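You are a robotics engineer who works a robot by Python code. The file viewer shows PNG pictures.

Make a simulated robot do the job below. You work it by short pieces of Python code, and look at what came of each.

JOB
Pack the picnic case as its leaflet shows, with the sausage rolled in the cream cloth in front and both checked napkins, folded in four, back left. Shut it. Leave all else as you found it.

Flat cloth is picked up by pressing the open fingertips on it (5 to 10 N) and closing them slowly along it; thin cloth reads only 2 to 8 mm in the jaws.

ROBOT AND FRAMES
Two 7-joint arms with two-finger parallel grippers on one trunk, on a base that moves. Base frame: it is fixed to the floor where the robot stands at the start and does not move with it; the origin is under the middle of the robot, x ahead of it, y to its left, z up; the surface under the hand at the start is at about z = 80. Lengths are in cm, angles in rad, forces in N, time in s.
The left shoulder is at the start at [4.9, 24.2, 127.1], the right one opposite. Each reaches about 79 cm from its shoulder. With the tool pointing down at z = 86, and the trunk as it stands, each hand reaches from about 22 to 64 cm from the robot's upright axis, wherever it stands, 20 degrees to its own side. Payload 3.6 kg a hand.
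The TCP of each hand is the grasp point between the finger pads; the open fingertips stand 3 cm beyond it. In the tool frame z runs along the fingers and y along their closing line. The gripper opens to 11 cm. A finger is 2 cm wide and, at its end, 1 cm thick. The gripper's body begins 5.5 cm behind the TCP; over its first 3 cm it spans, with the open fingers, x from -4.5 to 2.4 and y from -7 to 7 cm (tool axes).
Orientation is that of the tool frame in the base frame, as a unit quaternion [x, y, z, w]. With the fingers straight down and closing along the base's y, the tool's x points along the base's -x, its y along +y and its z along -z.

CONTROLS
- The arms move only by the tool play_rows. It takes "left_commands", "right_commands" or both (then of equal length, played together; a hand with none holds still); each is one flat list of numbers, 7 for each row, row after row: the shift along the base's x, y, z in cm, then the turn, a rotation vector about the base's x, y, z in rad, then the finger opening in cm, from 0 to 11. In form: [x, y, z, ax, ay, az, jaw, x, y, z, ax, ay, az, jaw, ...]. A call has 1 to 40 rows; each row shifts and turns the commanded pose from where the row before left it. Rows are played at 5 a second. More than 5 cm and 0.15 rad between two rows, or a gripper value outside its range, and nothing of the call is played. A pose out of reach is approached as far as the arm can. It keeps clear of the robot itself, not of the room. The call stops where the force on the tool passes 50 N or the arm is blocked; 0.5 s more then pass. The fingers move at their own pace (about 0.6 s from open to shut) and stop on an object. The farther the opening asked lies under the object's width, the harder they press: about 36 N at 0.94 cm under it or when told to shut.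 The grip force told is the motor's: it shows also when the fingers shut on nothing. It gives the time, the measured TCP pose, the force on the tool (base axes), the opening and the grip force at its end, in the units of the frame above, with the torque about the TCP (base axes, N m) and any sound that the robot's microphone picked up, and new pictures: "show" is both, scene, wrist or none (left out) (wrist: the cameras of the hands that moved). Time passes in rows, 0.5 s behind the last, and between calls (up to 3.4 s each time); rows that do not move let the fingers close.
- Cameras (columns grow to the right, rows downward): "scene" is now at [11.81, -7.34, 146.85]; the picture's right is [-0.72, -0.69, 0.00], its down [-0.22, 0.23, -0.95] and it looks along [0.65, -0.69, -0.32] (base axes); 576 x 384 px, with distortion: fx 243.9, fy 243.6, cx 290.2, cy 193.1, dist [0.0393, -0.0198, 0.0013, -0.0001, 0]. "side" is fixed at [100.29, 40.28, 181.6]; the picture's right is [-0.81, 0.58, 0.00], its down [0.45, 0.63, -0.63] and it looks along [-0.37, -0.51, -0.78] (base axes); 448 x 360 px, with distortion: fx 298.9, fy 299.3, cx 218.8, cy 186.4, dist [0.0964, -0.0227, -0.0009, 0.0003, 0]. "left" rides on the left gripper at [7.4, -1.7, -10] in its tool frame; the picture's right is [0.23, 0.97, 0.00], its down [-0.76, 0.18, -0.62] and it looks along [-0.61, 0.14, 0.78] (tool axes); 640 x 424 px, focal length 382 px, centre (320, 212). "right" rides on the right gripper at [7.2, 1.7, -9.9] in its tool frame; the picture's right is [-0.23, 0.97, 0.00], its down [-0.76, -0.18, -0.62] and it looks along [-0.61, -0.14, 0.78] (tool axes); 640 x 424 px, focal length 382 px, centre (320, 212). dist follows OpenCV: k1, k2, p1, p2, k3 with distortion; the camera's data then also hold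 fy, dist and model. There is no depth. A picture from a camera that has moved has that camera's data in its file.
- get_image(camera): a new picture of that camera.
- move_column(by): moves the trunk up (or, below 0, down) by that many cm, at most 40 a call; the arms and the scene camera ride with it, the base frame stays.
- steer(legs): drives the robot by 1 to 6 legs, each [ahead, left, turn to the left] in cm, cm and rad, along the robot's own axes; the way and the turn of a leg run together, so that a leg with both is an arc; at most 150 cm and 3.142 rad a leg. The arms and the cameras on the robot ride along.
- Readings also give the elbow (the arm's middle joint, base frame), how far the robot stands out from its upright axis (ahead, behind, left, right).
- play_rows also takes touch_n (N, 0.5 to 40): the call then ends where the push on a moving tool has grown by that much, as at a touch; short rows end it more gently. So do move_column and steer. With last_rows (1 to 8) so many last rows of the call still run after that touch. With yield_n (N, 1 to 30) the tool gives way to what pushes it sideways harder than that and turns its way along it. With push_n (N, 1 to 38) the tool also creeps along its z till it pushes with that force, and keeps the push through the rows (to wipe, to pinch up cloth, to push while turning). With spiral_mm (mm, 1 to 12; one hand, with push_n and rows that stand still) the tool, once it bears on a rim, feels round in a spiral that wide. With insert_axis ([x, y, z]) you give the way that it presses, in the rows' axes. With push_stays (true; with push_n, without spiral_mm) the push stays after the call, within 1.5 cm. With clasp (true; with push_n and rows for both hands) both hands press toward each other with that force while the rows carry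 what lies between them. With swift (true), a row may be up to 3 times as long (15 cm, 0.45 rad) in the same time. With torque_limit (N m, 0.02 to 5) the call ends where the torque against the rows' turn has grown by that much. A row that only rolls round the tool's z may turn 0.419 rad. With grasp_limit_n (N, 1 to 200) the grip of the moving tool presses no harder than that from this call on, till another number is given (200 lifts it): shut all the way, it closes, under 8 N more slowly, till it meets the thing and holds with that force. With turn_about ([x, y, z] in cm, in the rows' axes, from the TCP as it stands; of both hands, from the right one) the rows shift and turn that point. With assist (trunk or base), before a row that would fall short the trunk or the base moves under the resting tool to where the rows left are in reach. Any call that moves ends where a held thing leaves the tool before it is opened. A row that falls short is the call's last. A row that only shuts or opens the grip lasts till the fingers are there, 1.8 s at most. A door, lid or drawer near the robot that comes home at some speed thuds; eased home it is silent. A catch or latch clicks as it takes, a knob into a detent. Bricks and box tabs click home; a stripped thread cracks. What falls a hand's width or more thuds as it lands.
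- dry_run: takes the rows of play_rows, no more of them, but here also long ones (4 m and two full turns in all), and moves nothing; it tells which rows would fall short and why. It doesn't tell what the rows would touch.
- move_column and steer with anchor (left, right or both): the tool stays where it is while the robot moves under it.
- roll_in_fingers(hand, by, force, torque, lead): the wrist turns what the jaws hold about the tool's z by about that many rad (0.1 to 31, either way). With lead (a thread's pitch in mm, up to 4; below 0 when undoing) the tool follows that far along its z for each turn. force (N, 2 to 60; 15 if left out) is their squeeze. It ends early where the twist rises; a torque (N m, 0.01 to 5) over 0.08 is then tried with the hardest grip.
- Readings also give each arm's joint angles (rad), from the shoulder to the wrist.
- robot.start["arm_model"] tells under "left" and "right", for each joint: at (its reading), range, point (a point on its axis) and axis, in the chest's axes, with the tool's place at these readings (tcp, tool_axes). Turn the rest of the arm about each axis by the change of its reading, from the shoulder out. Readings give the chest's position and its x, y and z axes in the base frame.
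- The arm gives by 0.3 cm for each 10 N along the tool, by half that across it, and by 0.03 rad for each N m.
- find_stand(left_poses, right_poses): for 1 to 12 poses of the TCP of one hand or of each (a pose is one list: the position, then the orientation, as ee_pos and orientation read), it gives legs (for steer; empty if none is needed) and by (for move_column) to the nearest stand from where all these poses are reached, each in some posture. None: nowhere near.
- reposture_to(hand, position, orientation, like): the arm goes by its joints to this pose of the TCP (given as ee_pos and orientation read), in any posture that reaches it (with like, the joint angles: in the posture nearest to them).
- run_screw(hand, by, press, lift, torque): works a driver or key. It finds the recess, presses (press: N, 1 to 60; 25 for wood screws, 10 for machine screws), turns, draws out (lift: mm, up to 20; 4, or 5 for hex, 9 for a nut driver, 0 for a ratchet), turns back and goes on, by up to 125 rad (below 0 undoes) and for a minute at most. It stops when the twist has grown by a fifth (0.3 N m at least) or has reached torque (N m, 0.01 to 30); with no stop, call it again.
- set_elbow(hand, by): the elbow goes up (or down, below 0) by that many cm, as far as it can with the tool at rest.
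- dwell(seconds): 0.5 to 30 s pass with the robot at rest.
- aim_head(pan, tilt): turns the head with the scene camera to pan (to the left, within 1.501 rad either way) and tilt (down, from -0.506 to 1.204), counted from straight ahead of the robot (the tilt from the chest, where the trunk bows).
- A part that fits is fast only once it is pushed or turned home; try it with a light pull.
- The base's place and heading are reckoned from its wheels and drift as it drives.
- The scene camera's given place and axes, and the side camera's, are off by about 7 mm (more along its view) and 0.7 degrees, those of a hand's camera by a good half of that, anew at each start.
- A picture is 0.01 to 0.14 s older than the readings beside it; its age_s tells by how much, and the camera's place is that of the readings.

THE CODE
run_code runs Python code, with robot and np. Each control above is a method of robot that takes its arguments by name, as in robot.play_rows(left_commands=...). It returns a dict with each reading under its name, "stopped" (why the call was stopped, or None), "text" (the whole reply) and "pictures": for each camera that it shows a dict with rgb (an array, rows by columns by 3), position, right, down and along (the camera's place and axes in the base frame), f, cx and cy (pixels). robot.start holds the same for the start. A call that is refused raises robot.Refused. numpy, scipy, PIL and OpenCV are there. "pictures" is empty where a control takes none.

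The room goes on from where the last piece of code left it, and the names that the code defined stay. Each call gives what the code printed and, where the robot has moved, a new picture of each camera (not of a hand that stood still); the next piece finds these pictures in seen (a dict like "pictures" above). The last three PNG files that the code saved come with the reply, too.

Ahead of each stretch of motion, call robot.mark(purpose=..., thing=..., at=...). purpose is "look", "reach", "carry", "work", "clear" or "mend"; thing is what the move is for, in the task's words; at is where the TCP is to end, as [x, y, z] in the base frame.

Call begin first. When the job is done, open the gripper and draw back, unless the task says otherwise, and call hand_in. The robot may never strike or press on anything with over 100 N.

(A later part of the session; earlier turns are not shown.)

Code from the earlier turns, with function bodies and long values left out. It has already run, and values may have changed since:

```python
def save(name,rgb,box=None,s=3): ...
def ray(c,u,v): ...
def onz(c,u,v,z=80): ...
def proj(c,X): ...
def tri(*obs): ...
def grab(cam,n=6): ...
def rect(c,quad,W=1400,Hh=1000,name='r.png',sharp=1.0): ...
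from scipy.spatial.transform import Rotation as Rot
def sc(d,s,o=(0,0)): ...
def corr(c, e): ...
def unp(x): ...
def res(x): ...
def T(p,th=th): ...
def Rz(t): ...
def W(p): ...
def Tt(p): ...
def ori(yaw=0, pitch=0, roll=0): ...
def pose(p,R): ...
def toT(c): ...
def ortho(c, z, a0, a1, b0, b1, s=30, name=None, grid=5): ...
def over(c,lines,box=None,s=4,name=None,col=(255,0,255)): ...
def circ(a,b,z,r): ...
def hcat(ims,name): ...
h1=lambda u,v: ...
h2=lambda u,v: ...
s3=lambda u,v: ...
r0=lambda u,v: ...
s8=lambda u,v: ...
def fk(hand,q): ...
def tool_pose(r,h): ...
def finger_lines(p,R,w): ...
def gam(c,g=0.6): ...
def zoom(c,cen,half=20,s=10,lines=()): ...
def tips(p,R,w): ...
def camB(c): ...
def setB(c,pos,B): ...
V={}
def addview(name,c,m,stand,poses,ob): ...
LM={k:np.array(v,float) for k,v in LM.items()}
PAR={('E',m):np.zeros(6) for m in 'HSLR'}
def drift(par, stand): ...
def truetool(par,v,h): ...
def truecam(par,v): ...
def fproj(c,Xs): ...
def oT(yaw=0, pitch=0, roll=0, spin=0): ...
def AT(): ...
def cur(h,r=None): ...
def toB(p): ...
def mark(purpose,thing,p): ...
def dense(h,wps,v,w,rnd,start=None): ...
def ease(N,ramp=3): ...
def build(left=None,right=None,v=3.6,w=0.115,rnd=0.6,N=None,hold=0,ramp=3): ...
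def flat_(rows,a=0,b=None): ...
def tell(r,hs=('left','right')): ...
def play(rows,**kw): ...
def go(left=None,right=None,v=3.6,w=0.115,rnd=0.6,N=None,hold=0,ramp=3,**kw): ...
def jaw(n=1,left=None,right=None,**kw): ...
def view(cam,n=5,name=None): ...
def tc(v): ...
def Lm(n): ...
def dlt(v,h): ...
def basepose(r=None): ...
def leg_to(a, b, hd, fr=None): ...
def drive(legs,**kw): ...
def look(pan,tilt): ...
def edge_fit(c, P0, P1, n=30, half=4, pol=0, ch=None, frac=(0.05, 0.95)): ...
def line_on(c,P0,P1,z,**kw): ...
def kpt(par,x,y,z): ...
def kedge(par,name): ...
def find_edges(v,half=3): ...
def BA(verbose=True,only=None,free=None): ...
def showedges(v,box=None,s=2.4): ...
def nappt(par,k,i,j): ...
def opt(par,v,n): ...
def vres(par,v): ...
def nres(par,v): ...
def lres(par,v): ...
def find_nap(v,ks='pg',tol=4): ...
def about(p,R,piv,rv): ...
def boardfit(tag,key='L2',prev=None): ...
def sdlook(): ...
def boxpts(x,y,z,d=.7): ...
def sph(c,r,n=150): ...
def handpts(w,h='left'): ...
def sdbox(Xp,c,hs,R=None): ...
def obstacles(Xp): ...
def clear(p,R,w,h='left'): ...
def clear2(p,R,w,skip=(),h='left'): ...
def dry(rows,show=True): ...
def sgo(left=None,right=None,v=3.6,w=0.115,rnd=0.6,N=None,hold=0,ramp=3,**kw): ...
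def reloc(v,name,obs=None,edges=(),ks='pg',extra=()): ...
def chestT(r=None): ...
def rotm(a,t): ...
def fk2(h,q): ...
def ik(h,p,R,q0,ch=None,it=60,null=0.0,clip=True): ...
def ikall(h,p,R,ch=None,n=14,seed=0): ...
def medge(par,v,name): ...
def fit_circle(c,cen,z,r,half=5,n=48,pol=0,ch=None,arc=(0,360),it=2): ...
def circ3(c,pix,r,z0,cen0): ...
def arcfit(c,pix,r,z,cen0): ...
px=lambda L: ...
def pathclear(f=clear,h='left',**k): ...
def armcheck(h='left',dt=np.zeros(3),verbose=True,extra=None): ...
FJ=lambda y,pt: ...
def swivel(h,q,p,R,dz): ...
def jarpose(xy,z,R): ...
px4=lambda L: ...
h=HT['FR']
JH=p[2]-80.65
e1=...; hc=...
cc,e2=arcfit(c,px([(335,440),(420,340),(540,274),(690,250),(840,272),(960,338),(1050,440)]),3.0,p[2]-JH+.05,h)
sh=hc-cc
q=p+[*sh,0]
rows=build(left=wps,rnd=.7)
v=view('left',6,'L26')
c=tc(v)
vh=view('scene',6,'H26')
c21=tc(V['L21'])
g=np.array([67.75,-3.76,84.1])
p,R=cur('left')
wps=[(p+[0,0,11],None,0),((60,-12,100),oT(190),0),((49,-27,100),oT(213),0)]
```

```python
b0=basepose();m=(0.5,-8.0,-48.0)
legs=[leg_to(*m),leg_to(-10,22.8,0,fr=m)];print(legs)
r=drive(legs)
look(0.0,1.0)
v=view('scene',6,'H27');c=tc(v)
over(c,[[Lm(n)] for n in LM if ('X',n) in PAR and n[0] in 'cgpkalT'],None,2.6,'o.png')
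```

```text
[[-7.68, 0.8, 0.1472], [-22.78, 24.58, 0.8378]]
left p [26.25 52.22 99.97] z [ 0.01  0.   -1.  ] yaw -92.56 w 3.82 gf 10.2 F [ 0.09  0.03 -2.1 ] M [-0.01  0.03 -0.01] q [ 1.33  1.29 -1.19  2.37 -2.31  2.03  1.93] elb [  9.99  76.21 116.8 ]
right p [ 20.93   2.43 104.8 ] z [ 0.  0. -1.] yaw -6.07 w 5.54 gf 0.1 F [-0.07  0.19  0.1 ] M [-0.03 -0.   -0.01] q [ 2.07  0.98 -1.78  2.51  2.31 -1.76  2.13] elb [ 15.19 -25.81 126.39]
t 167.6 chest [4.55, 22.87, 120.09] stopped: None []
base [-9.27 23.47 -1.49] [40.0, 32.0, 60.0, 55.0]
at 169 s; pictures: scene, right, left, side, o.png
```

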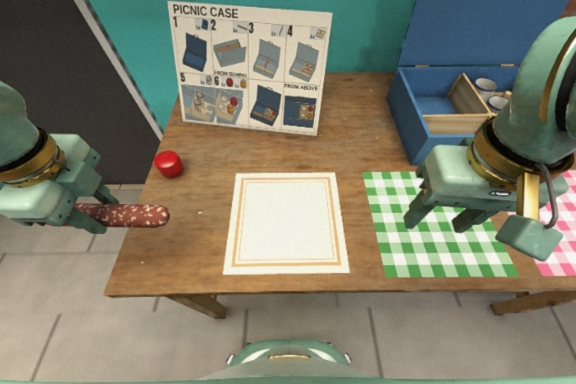

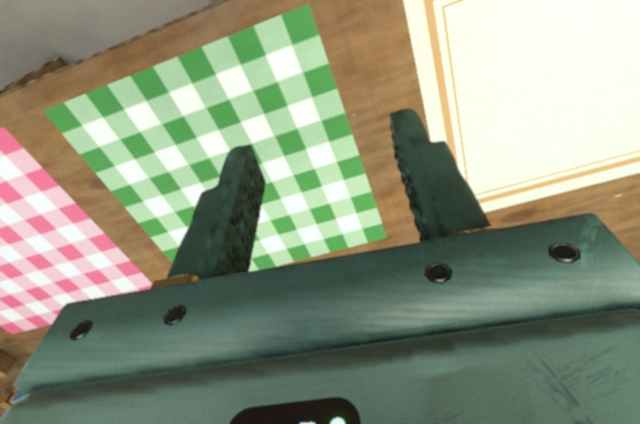

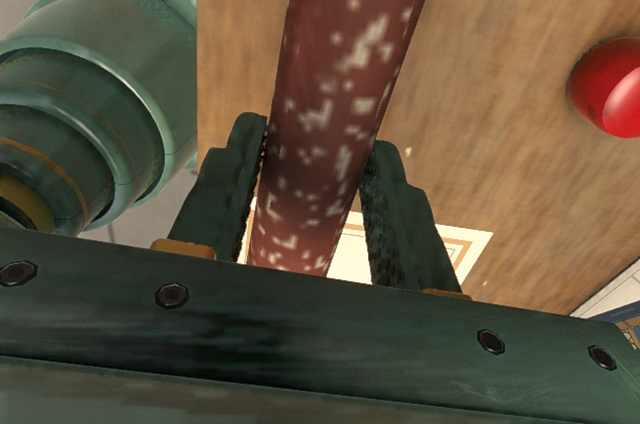

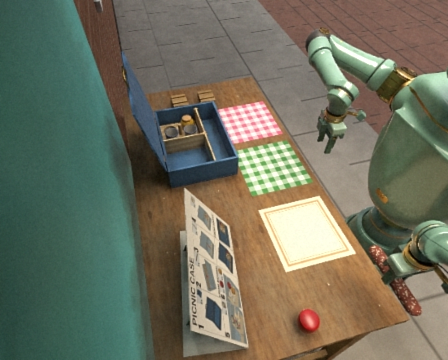

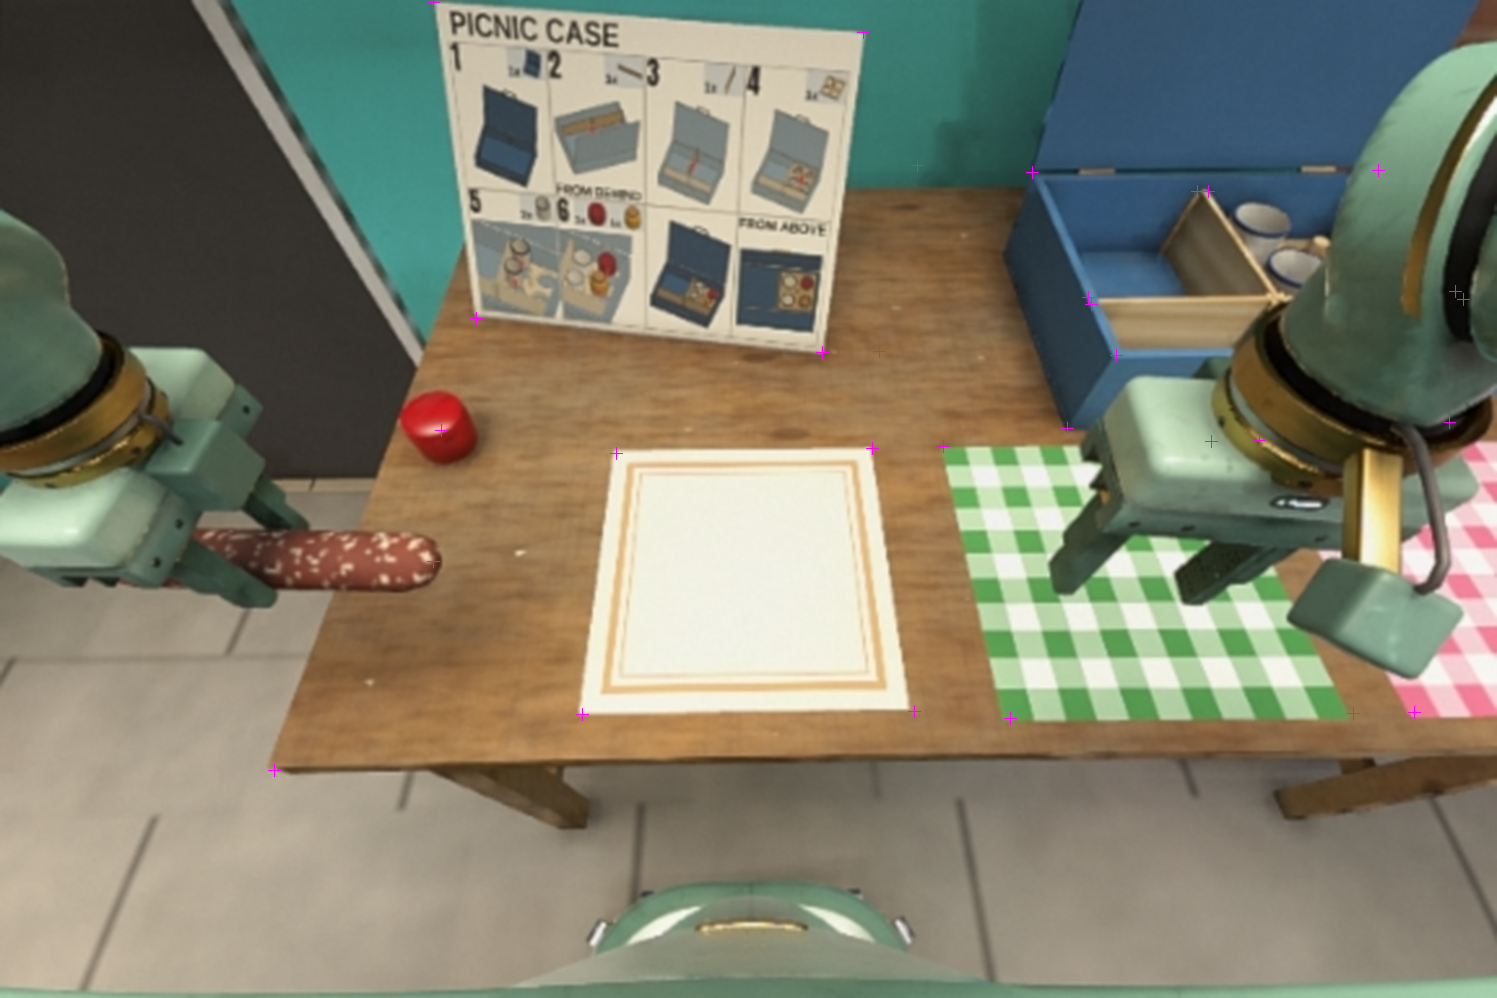

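```python
reloc(V['H27'],'H27',sc({'cFL':(614,451),'cFR':(871,447),'gFL':(943,447),'gNL':(1006,720),'kFLb':(1067,425),'kFLt':(1118,352),'lBR':(824,352),'lBL':(475,318),'lTR':(865,32),'TNL':(270,769)},2.6),[('oL',.05,.95),('iL',.05,.95),('bL',.05,.95)],'g')
c=tc(V['H27'])
CR={n:onz(c,u/2.6,v/2.6,80.05) for n,(u,v) in{'FL':(614,451),'FR':(871,447),'NL':(579,715),'NR':(910,709)}.items()};print(CR)
print('apple',onz(c,439/2.6,427/2.6,83.1),'edge',onz(c,750/2.6,759/2.6,80))
bc=np.mean([x[1] for x in CR.values()]);an=(CR['NL'][0]+CR['NR'][0])/2
t=np.array([an+11.4,bc,85.3])
mark("carry","sausage",t-[0,0,1.6])
r=sgo(left=[((t[0],t[1]+5,93),oT(-90),0),((t[0],t[1],89),oT(-90),0),(t,oT(-90),0)],rnd=1.0)
r=go(left=[(t-[0,0,2.3],oT(-90),0)],v=.35,ramp=1,touch_n=3.5)
```

```text
cost 11.5
('D', 3) [-0.87 -0.72] 1.32
H27  rms 0.85 [('kFLb', [-0.3, 2.1]), ('kFLt', [-1.4, 1.8])] oL:-0.1 iL:0.0 bL:-0.1
{'g': 14} base [-9.31 22.85 -1.09]
{'FL': array([47.33, 36.14, 80.05]), 'FR': array([47.35,  9.12, 80.05]), 'NL': array([20.33, 36.25, 80.05]), 'NR': array([20.25,  9.23, 80.05])}
apple [48.33 53.14 83.1 ] edge [16.66 22.4  80.  ]
dry(13): every row is in reach
left p [31.69 22.63 85.2 ] z [ 0.  0. -1.] yaw -90.09 w 3.82 gf 10.0 F [ 0.32  0.01 -2.3 ] M [0.01 0.07 0.  ] q [ 1.25  0.25 -1.54  1.7  -2.62  1.87  2.44] elb [ 26.11  50.94 106.3 ]
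t 172.0 chest [4.52, 22.92, 120.15] stopped: None ["left joints allow a turn about the tool's z of: [5.934, -0.698]"]
left p [31.66 22.69 83.86] z [ 0.  0. -1.] yaw -90.09 w 3.82 gf 10.1 F [ 0.15  0.16 -1.6 ] M [ 0.04 -0.01 -0.01] q [ 1.22  0.25 -1.55  1.68 -2.64  1.85  2.44] elb [ 25.69  50.9  105.62]
t 173.8 chest [4.5, 22.94, 120.14] stopped: stopped in row 7 (left hand): the force on the tool changed by as much as was asked; the commanded pose now lies on the row's line, as far along as the tool got ["left joints allow a turn about the tool's z of: [5.934, -0.698]", "stopped in row 7 (left hand): the force on the tool changed by as much as was asked; the commanded pose now lies on the row's line, as far along as the tool got"]
at 174 s; pictures: scene, left, side
```

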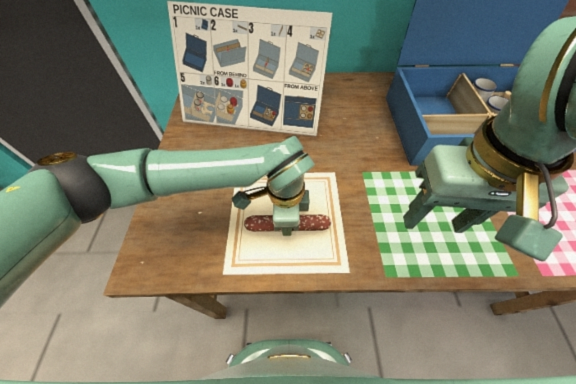

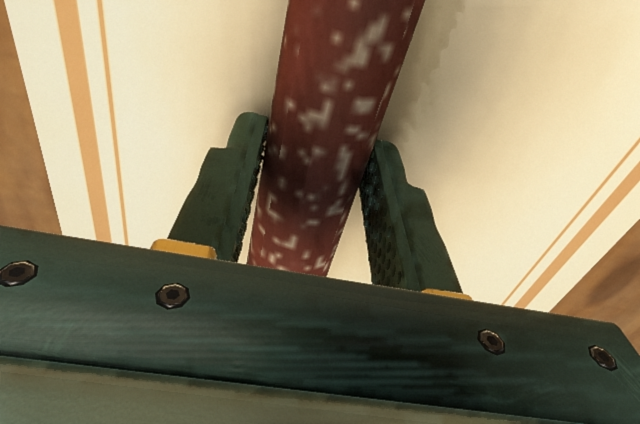

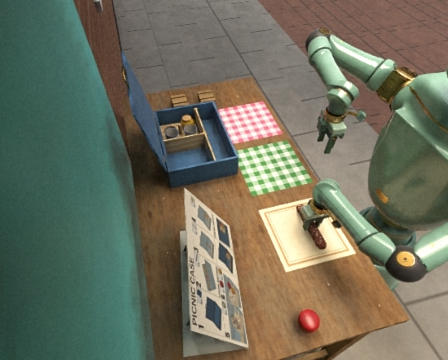

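```python
p,R=cur('left')
mark("clear","sausage",p+[0,0,6])
r=jaw(left=5.0)
aP=an+1.35
PL=np.array([aP,bc+10.2,84.6]);PR=np.array([aP,bc-10.2,84.6])
mark("reach","cream cloth",PL-[0,0,1.5])
wl=[(p+[0,0,6],R,5.0),((25,bc+8,90),oT(205),4),(PL+[0,0,3],oT(180),3.6),(PL,oT(180),3.6)]
wr=[((21.5,bc-17,98),oT(0),4.5),(PR+[0,-.5,5],oT(0),3.6),(PR,oT(0),3.6)]
r=sgo(left=wl,right=wr,rnd=.8)
vl=view('left',4);vr=view('right',4);vh=view('scene',4)
hcat([ortho(tc(vl),80.1,16,28,bc+2,bc+17,40,grid=2),ortho(tc(vr),80.1,16,28,bc-17,bc-2,40,grid=2)],'o.png')
```

```text
left p [31.62 22.67 83.85] z [ 0.  0. -1.] yaw -90.09 w 5.0 gf 0.0 F [ 0.16 -0.15  0.2 ] M [0.03 0.04 0.  ] q [ 1.22  0.24 -1.55  1.68 -2.64  1.85  2.44] elb [ 25.69  50.9  105.62]
t 174.5 chest [4.51, 22.93, 120.15] stopped: None ['left_mean force: [0.31, -0.01, -0.37]', 'right_mean force: [-0.19, 0.23, 0.04]', "left joints allow a turn about the tool's z of: [5.934, -0.698]"]
dry(19): every row is in reach
left p [21.59 32.89 84.62] z [-0.  0. -1.] yaw -179.71 w 3.53 gf 0.0 F [0.28 0.11 0.2 ] M [0.   0.05 0.  ] q [ 1.43  0.56 -1.91  2.23 -2.55  1.61  1.31] elb [ 24.94  60.55 111.32]
right p [21.63 12.51 84.61] z [-0.  0. -1.] yaw -0.16 w 3.53 gf 0.0 F [-0.41 -0.05  0.3 ] M [-0.01 -0.06  0.01] q [ 1.47  0.51 -1.95  2.2   1.56 -1.56  2.23] elb [ 24.58 -14.94 112.3 ]
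t 178.8 chest [4.51, 22.97, 120.19] stopped: None ["left joints allow a turn about the tool's z of: [4.887, -2.094]", "right joints allow a turn about the tool's z of: [0.698, -5.236]"]
at 179 s; pictures: scene, right, left, side, o.png
```

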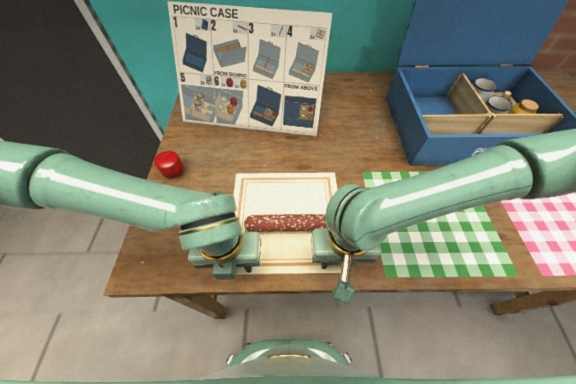

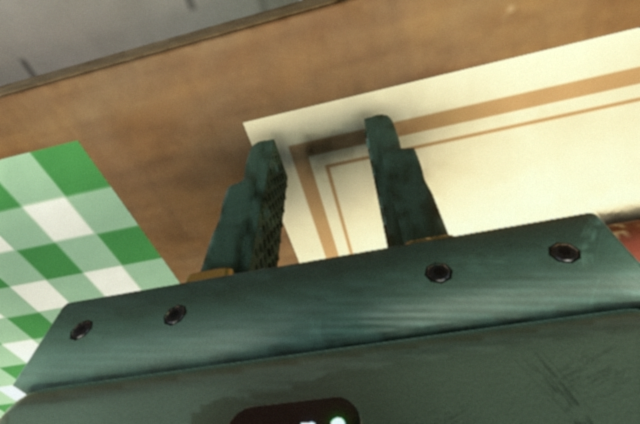

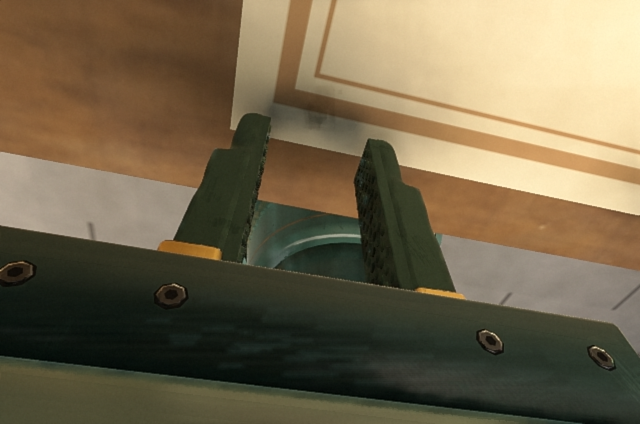

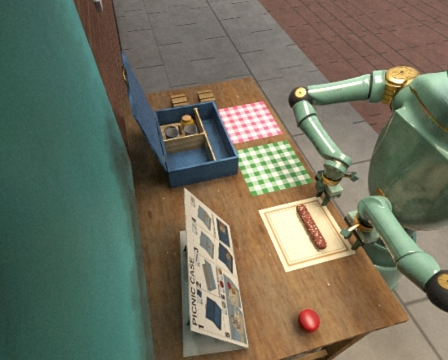

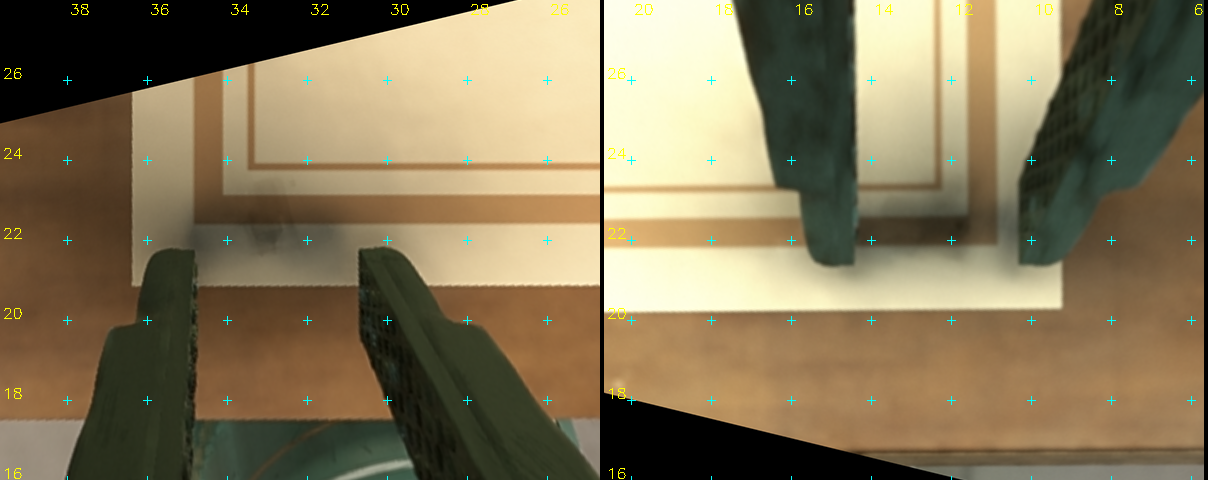

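```python
mark("work","cream cloth",PL-[0,0,1.5])
r=go(left=[(PL+[0.55,0.15,-1.1],None,3.6)],right=[(PR+[0,0,-1.1],None,3.6)],N=2,ramp=1,grasp_limit_n=200)
def pinch(shift,w0=3.6,step=0.4,force=7,pre=5,post=3):
    # shift: {hand: total shift of the hand while the fingers close}
    n=int(round(w0/step));A,t=AT();rows={}
    for h,s_ in shift.items():
        rr=[np.r_[np.zeros(6),w0]]*pre+[np.r_[A.T@np.array(s_,float)/n,0,0,0,max(0,w0-(i+1)*w0/n)] for i in range(n)]+[np.r_[np.zeros(6),0]]*post
        rows[h]=np.array(rr)
    return play(rows,push_n=force)
r=pinch({'left':(0,-1.7,0),'right':(0,1.7,0)})
vl=view('left',4);vr=view('right',4)
hcat([over(gam(tc(vl),.8),[],(160,0,480,260),2.5),over(gam(tc(vr),.8),[],(160,0,480,260),2.5)],'o.png')
```

```text
left p [22.18 33.02 83.48] z [-0.  0. -1.] yaw -179.71 w 3.53 gf 0.1 F [0.12 0.26 0.  ] M [-0.03  0.02  0.  ] q [ 1.41  0.57 -1.92  2.19 -2.55  1.59  1.29] elb [ 24.7   60.57 110.81]
right p [21.6  12.52 83.47] z [-0.  0. -1.] yaw -0.16 w 3.53 gf 0.1 F [-0.35  0.08  0.4 ] M [-0.02 -0.03  0.  ] q [ 1.45  0.5  -1.96  2.17  1.53 -1.54  2.22] elb [ 24.37 -14.93 111.51]
t 179.7 chest [4.5, 22.97, 120.18] stopped: None ["left joints allow a turn about the tool's z of: [4.887, -2.094]", "right joints allow a turn about the tool's z of: [0.698, -5.236]"]
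left p [22.17 31.29 82.91] z [ 0.    0.01 -1.  ] yaw 179.95 w 0.18 gf 6.5 F [0.49 2.11 6.7 ] M [0.02 0.01 0.  ] q [ 1.39  0.5  -1.91  2.15 -2.56  1.6   1.3 ] elb [ 25.4   58.78 110.1 ]
right p [21.64 14.19 83.29] z [ 0.  0. -1.] yaw -0.16 w 0.18 gf 36.1 F [-0.5  -1.79  6.7 ] M [-0.03 -0.02  0.  ] q [ 1.44  0.44 -1.95  2.14  1.54 -1.55  2.25] elb [ 25.08 -13.16 111.18]
t 183.2 chest [4.45, 22.96, 120.22] stopped: None ['left_mean force: [1.07, 1.75, 6.65]', 'right_mean force: [-1.03, -1.6, 6.89]', "left joints allow a turn about the tool's z of: [4.887, -1.92]", "right joints allow a turn about the tool's z of: [0.698, -5.236]"]
at 183 s; pictures: scene, right, left, side, o.png
```

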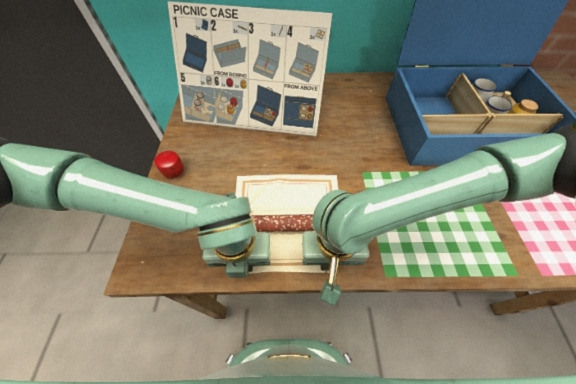

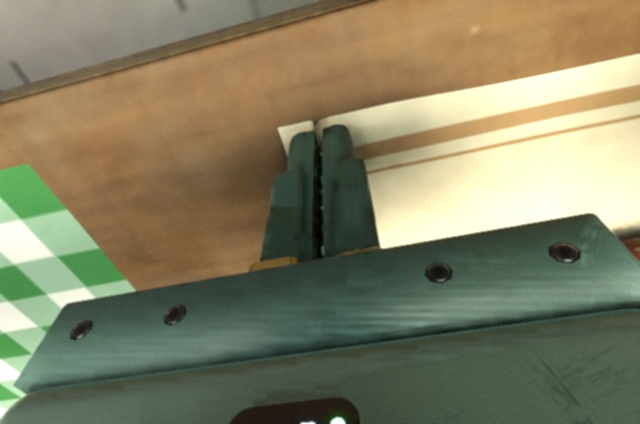

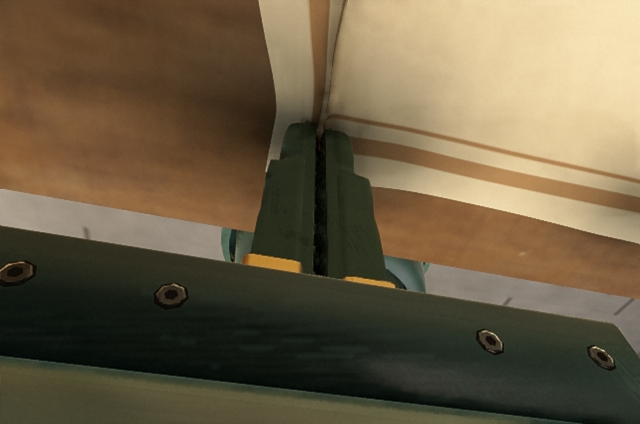

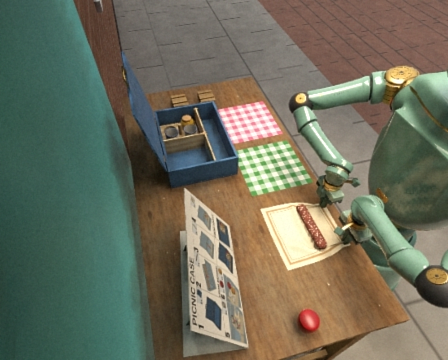

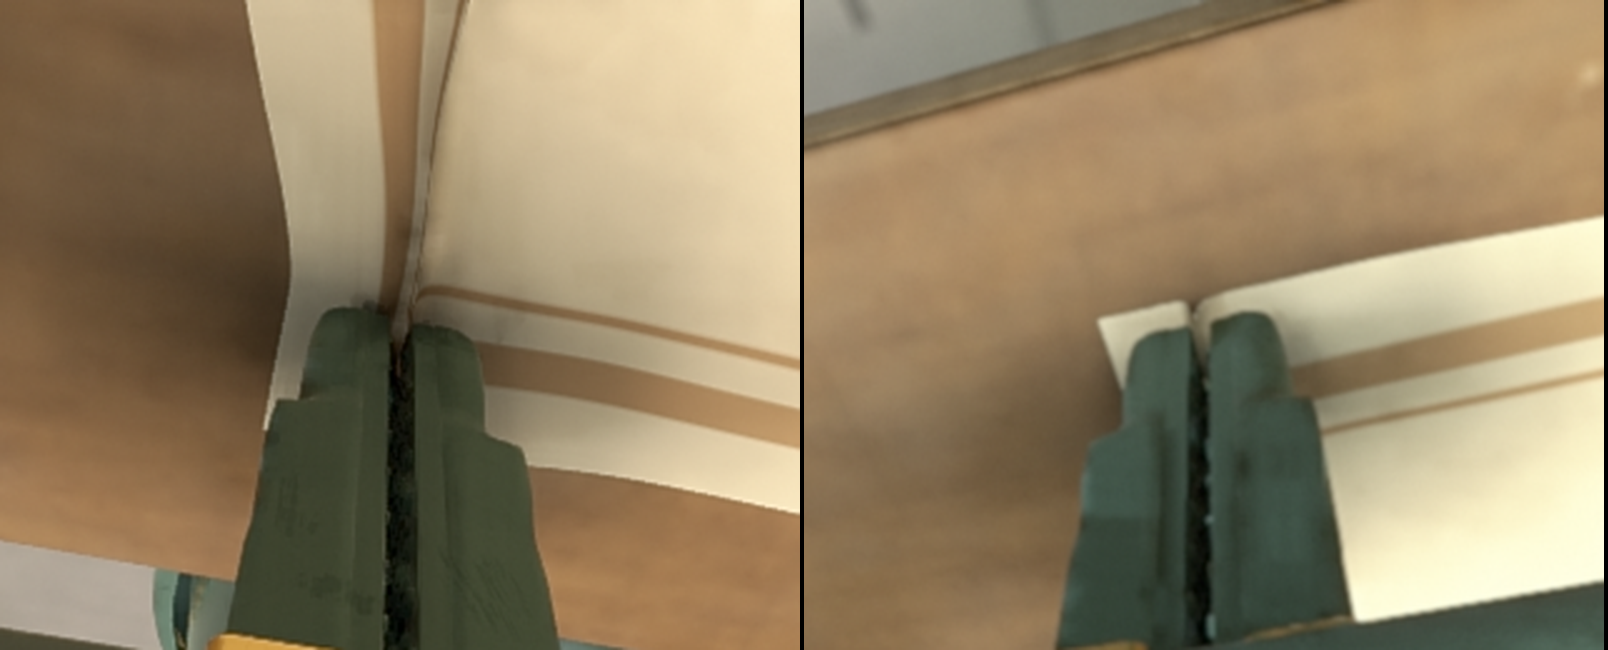

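```python
pl0,Rl0=cur('left');pr0,Rr0=cur('right')
def corner_path(p0,R0_,Ks,K0):
    # Ks: (a,z,pitch in degrees) of the point K, which starts at K0 (offset from the TCP)
    out=[]
    for a,z,pt in Ks:
        Q=Rot.from_rotvec([0,-np.radians(pt),0]);K=p0+K0+[a,0,z];out.append((K-Q.apply(K0),Q*R0_,0))
    return out
K0=np.array([1.0,0,-3.0])
Ks=[(0.7,2.6,0),(2.7,5.6,-5),(7.0,7.5,-14),(10.7,6.4,-23),(12.8,4.7,-28),(14.0,3.7,-30)]
wl=corner_path(pl0,Rl0,Ks,K0);wr=corner_path(pr0,Rr0,Ks,K0)
mark("work","cream cloth",wl[-1][0])
r=sgo(left=wl,right=wr,v=1.3,w=.06,rnd=.8,hold=2)
vh=view('scene',4);vs=view('side',6)
hcat([over(gam(tc(vh),1.2),[],(210,150,370,290),6),over(gam(tc(vs),1.2),[],(250,170,380,290),6)],'o.png')
```

```text
dry(20): every row is in reach
left p [37.88 31.27 86.49] z [-0.5   0.01 -0.87] yaw 179.96 w 0.18 gf 7.7 F [1.06 0.3  3.  ] M [-0.    0.03 -0.02] q [ 1.51  0.24 -1.82  1.1  -1.82  1.9   0.23] elb [ 28.44  50.66 113.11]
right p [37.27 14.22 86.88] z [-0.49 -0.   -0.87] yaw 0.17 w 0.18 gf 35.8 F [ 1.86 -0.69  1.7 ] M [ 0.06  0.14 -0.03] q [ 1.5   0.19 -1.79  1.08  2.53 -1.93  1.46] elb [ 27.55  -5.29 112.81]
t 187.3 chest [4.51, 22.95, 120.18] stopped: None ['left_mean force: [0.81, -0.18, 1.98]', 'right_mean force: [1.64, -1.25, 1.68]', "left joints allow a turn about the tool's z of: [3.142, -2.793]", "right joints allow a turn about the tool's z of: [1.745, -5.061]"]
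at 187 s; pictures: scene, right, left, side, o.png
```

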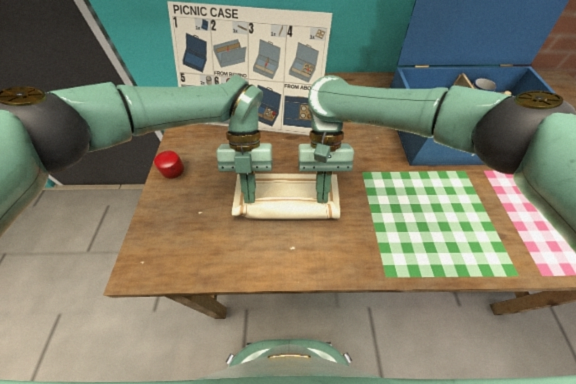

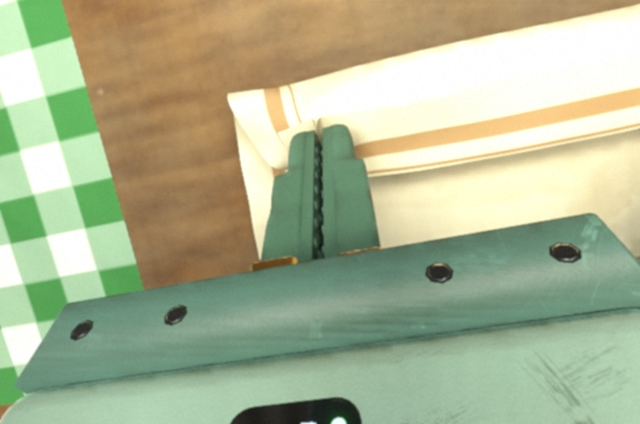

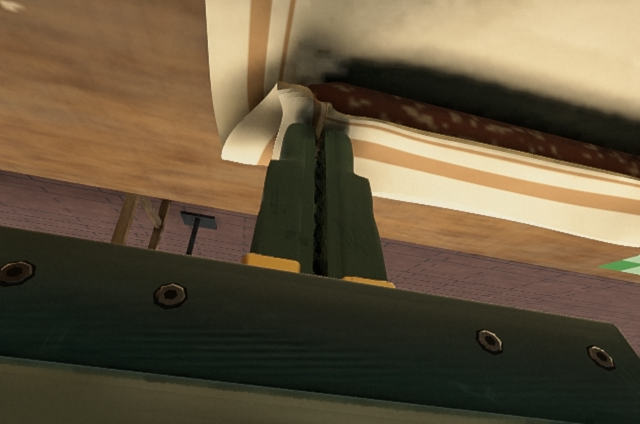

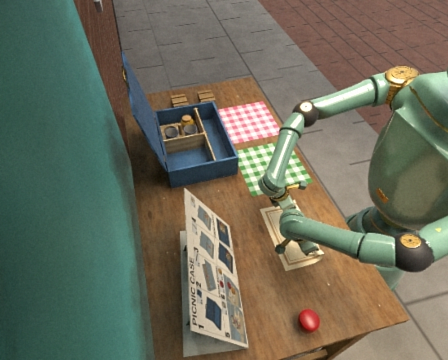

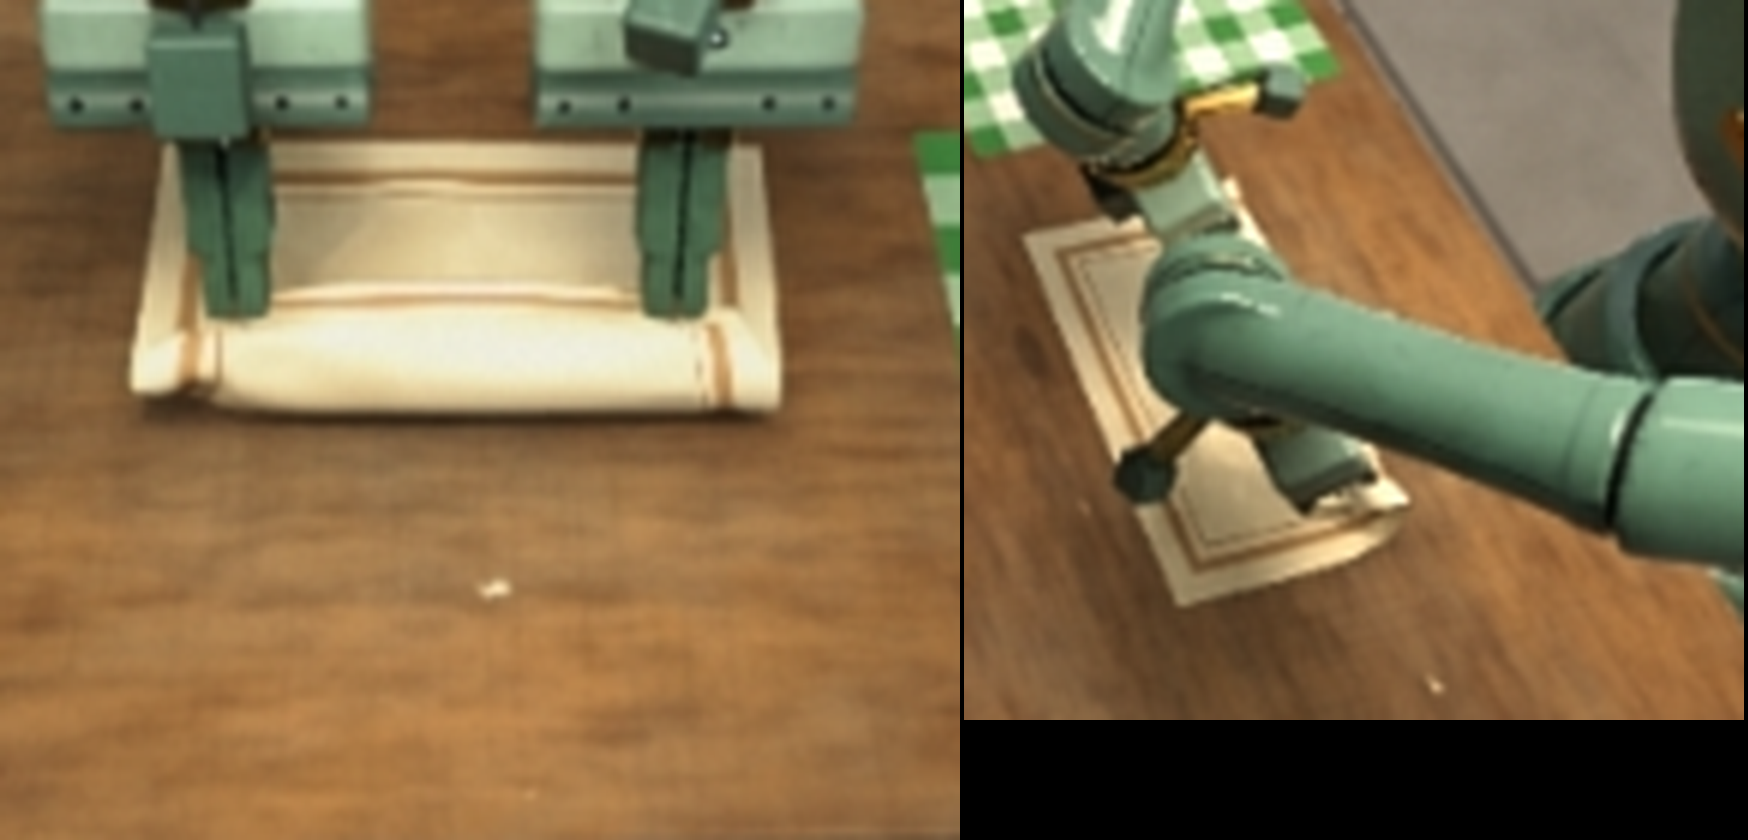

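```python
def tangent_a(c,u,v,zc,r,side):
    # a of a cylinder along b (centre height zc) that the ray touches; side +1: its centre lies beyond the ray
    p,d=ray(c,u,v);k=d[0]/d[2];return p[0]+k*(zc-p[2])+side*r*np.hypot(1,k)
c=tc(vh);print('head back silhouette',[round(tangent_a(c,210+u/6,150+v/6,82.05,2.05,1),2) for u,v in((330,411),(460,412),(620,411))])
print('far edge',onz(c,210+460/6,150+143/6,80.05),onz(c,210+168/6,150+143/6,80.05),onz(c,210+763/6,150+146/6,80.05))
vl=view('left',4);c=tc(vl);print('left cam',c['position'],[(round(tangent_a(c,u,v,82.0,1.95,-1),2),onz(c,u,v,81)[1].round(1)) for u,v in((400,94),(500,116),(600,139))])
over(gam(c,.7),[],(180,30,640,260),3.3,'o.png')
```

```text
head back silhouette [np.float64(34.75), np.float64(34.6), np.float64(34.52)]
far edge [46.98 22.36 80.05] [47.23 35.63 80.05] [46.54  8.58 80.05]
left cam [48.96 32.7  91.58] [(np.float64(35.36), np.float64(28.3)), (np.float64(35.47), np.float64(23.9)), (np.float64(35.52), np.float64(19.2))]
at 187 s; pictures: o.png
```

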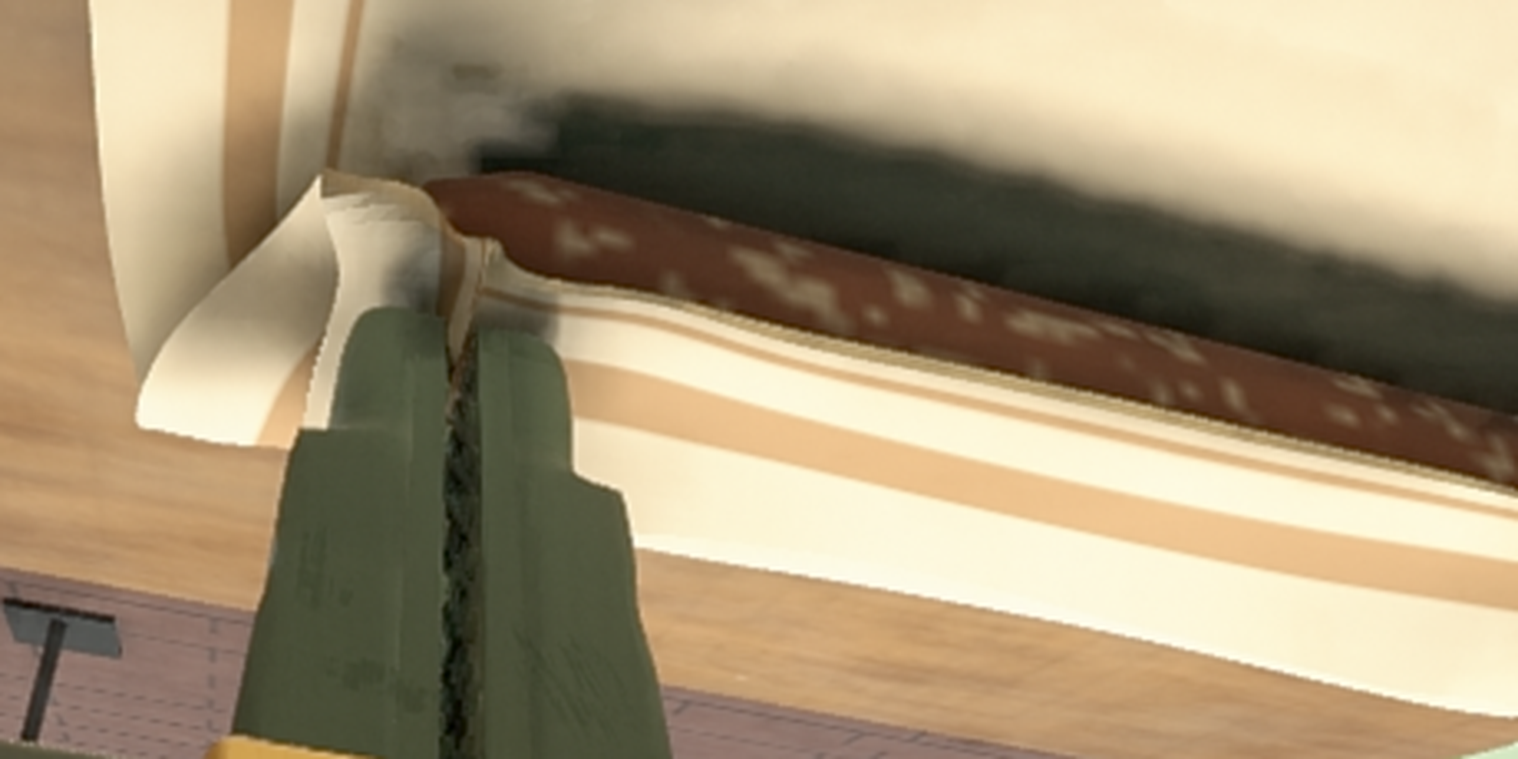

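```python
pl,Rl=cur('left');pr,Rr=cur('right')
mark("clear","cream cloth",pl+[3,1.5,5])
r=go(left=[(pl+[0.6,1.2,0.4],None,2.8),(pl+[3,1.5,5],oT(180,0,0)*Rot.identity() if False else Rot.from_rotvec([0,-np.radians(12),0])*Rl,3.2)],
     right=[(pr+[0.6,-1.2,0.4],None,2.8),(pr+[3,-1.5,5],Rot.from_rotvec([0,-np.radians(12),0])*Rr,3.2)],v=.7,w=.06,rnd=.5,ramp=2)
vh=view('scene',4);vs=view('side',6);vl=view('left',4)
hcat([over(gam(tc(vh),1.4),[],(210,150,370,250),6),over(gam(tc(vs),1.4),[],(250,190,360,280),6)],'o.png')
```

```text
left p [40.86 32.86 91.35] z [-0.31  0.   -0.95] yaw -179.99 w 3.1 gf 0.0 F [ 0.15  0.16 -0.1 ] M [-0.03  0.02  0.  ] q [ 1.62  0.35 -1.78  1.28 -1.89  1.82  0.35] elb [ 28.46  54.06 116.8 ]
right p [40.29 12.71 91.84] z [-0.31 -0.   -0.95] yaw -0.06 w 3.06 gf 0.1 F [ 0.9  -0.41  0.  ] M [ 0.02  0.11 -0.02] q [ 1.61  0.29 -1.76  1.26  2.4  -1.85  1.51] elb [ 27.6   -8.48 116.6 ]
t 189.9 chest [4.53, 22.95, 120.17] stopped: None ["left joints allow a turn about the tool's z of: [3.316, -2.967]", "right joints allow a turn about the tool's z of: [1.92, -5.061]"]
at 190 s; pictures: scene, right, left, side, o.png
```

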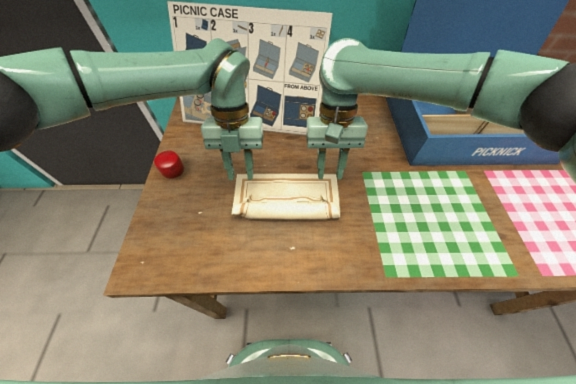

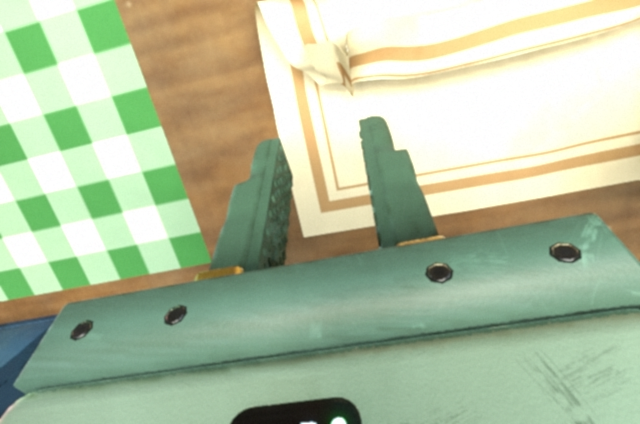

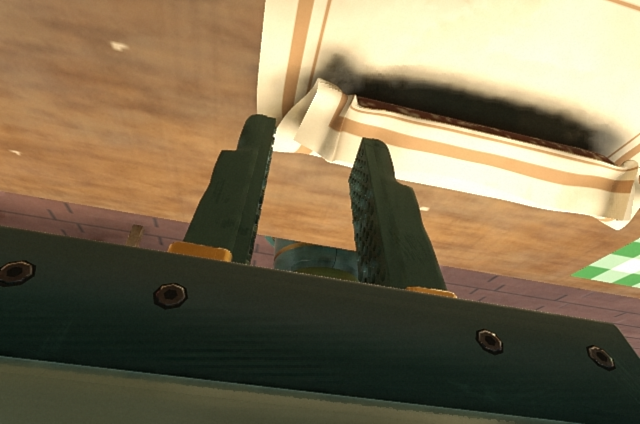

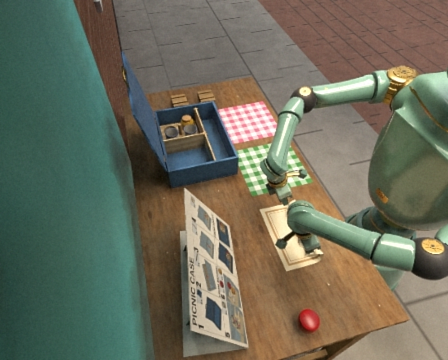

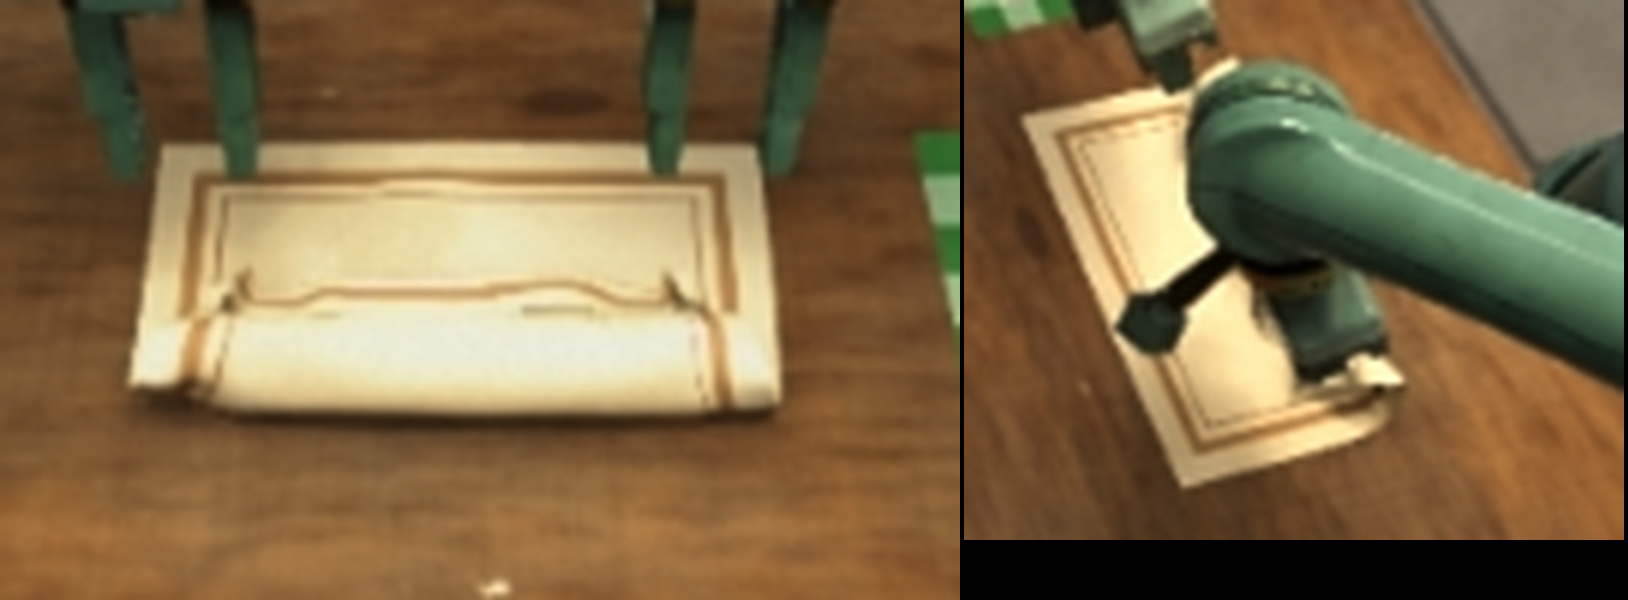

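```python
import inspect
vl=view('left');vr=view('right');vs=view('scene');vd=view('side')
cl,cr,cs,cd=tc(vl),tc(vr),tc(vs),tc(vd)
hcat([np.clip(cl['rgb'],0,255).astype(np.uint8),np.clip(cr['rgb'],0,255).astype(np.uint8)],'w.png')
over(cs,[],s=2.2,name='s.png')
over(cd,[],box=(100,60,448,360),s=3.4,name='d.png')
print(cur('left')[0],cur('right')[0])
```

```text
[40.86 32.86 91.35] [40.29 12.71 91.84]
at 190 s; pictures: w.png, s.png, d.png
```

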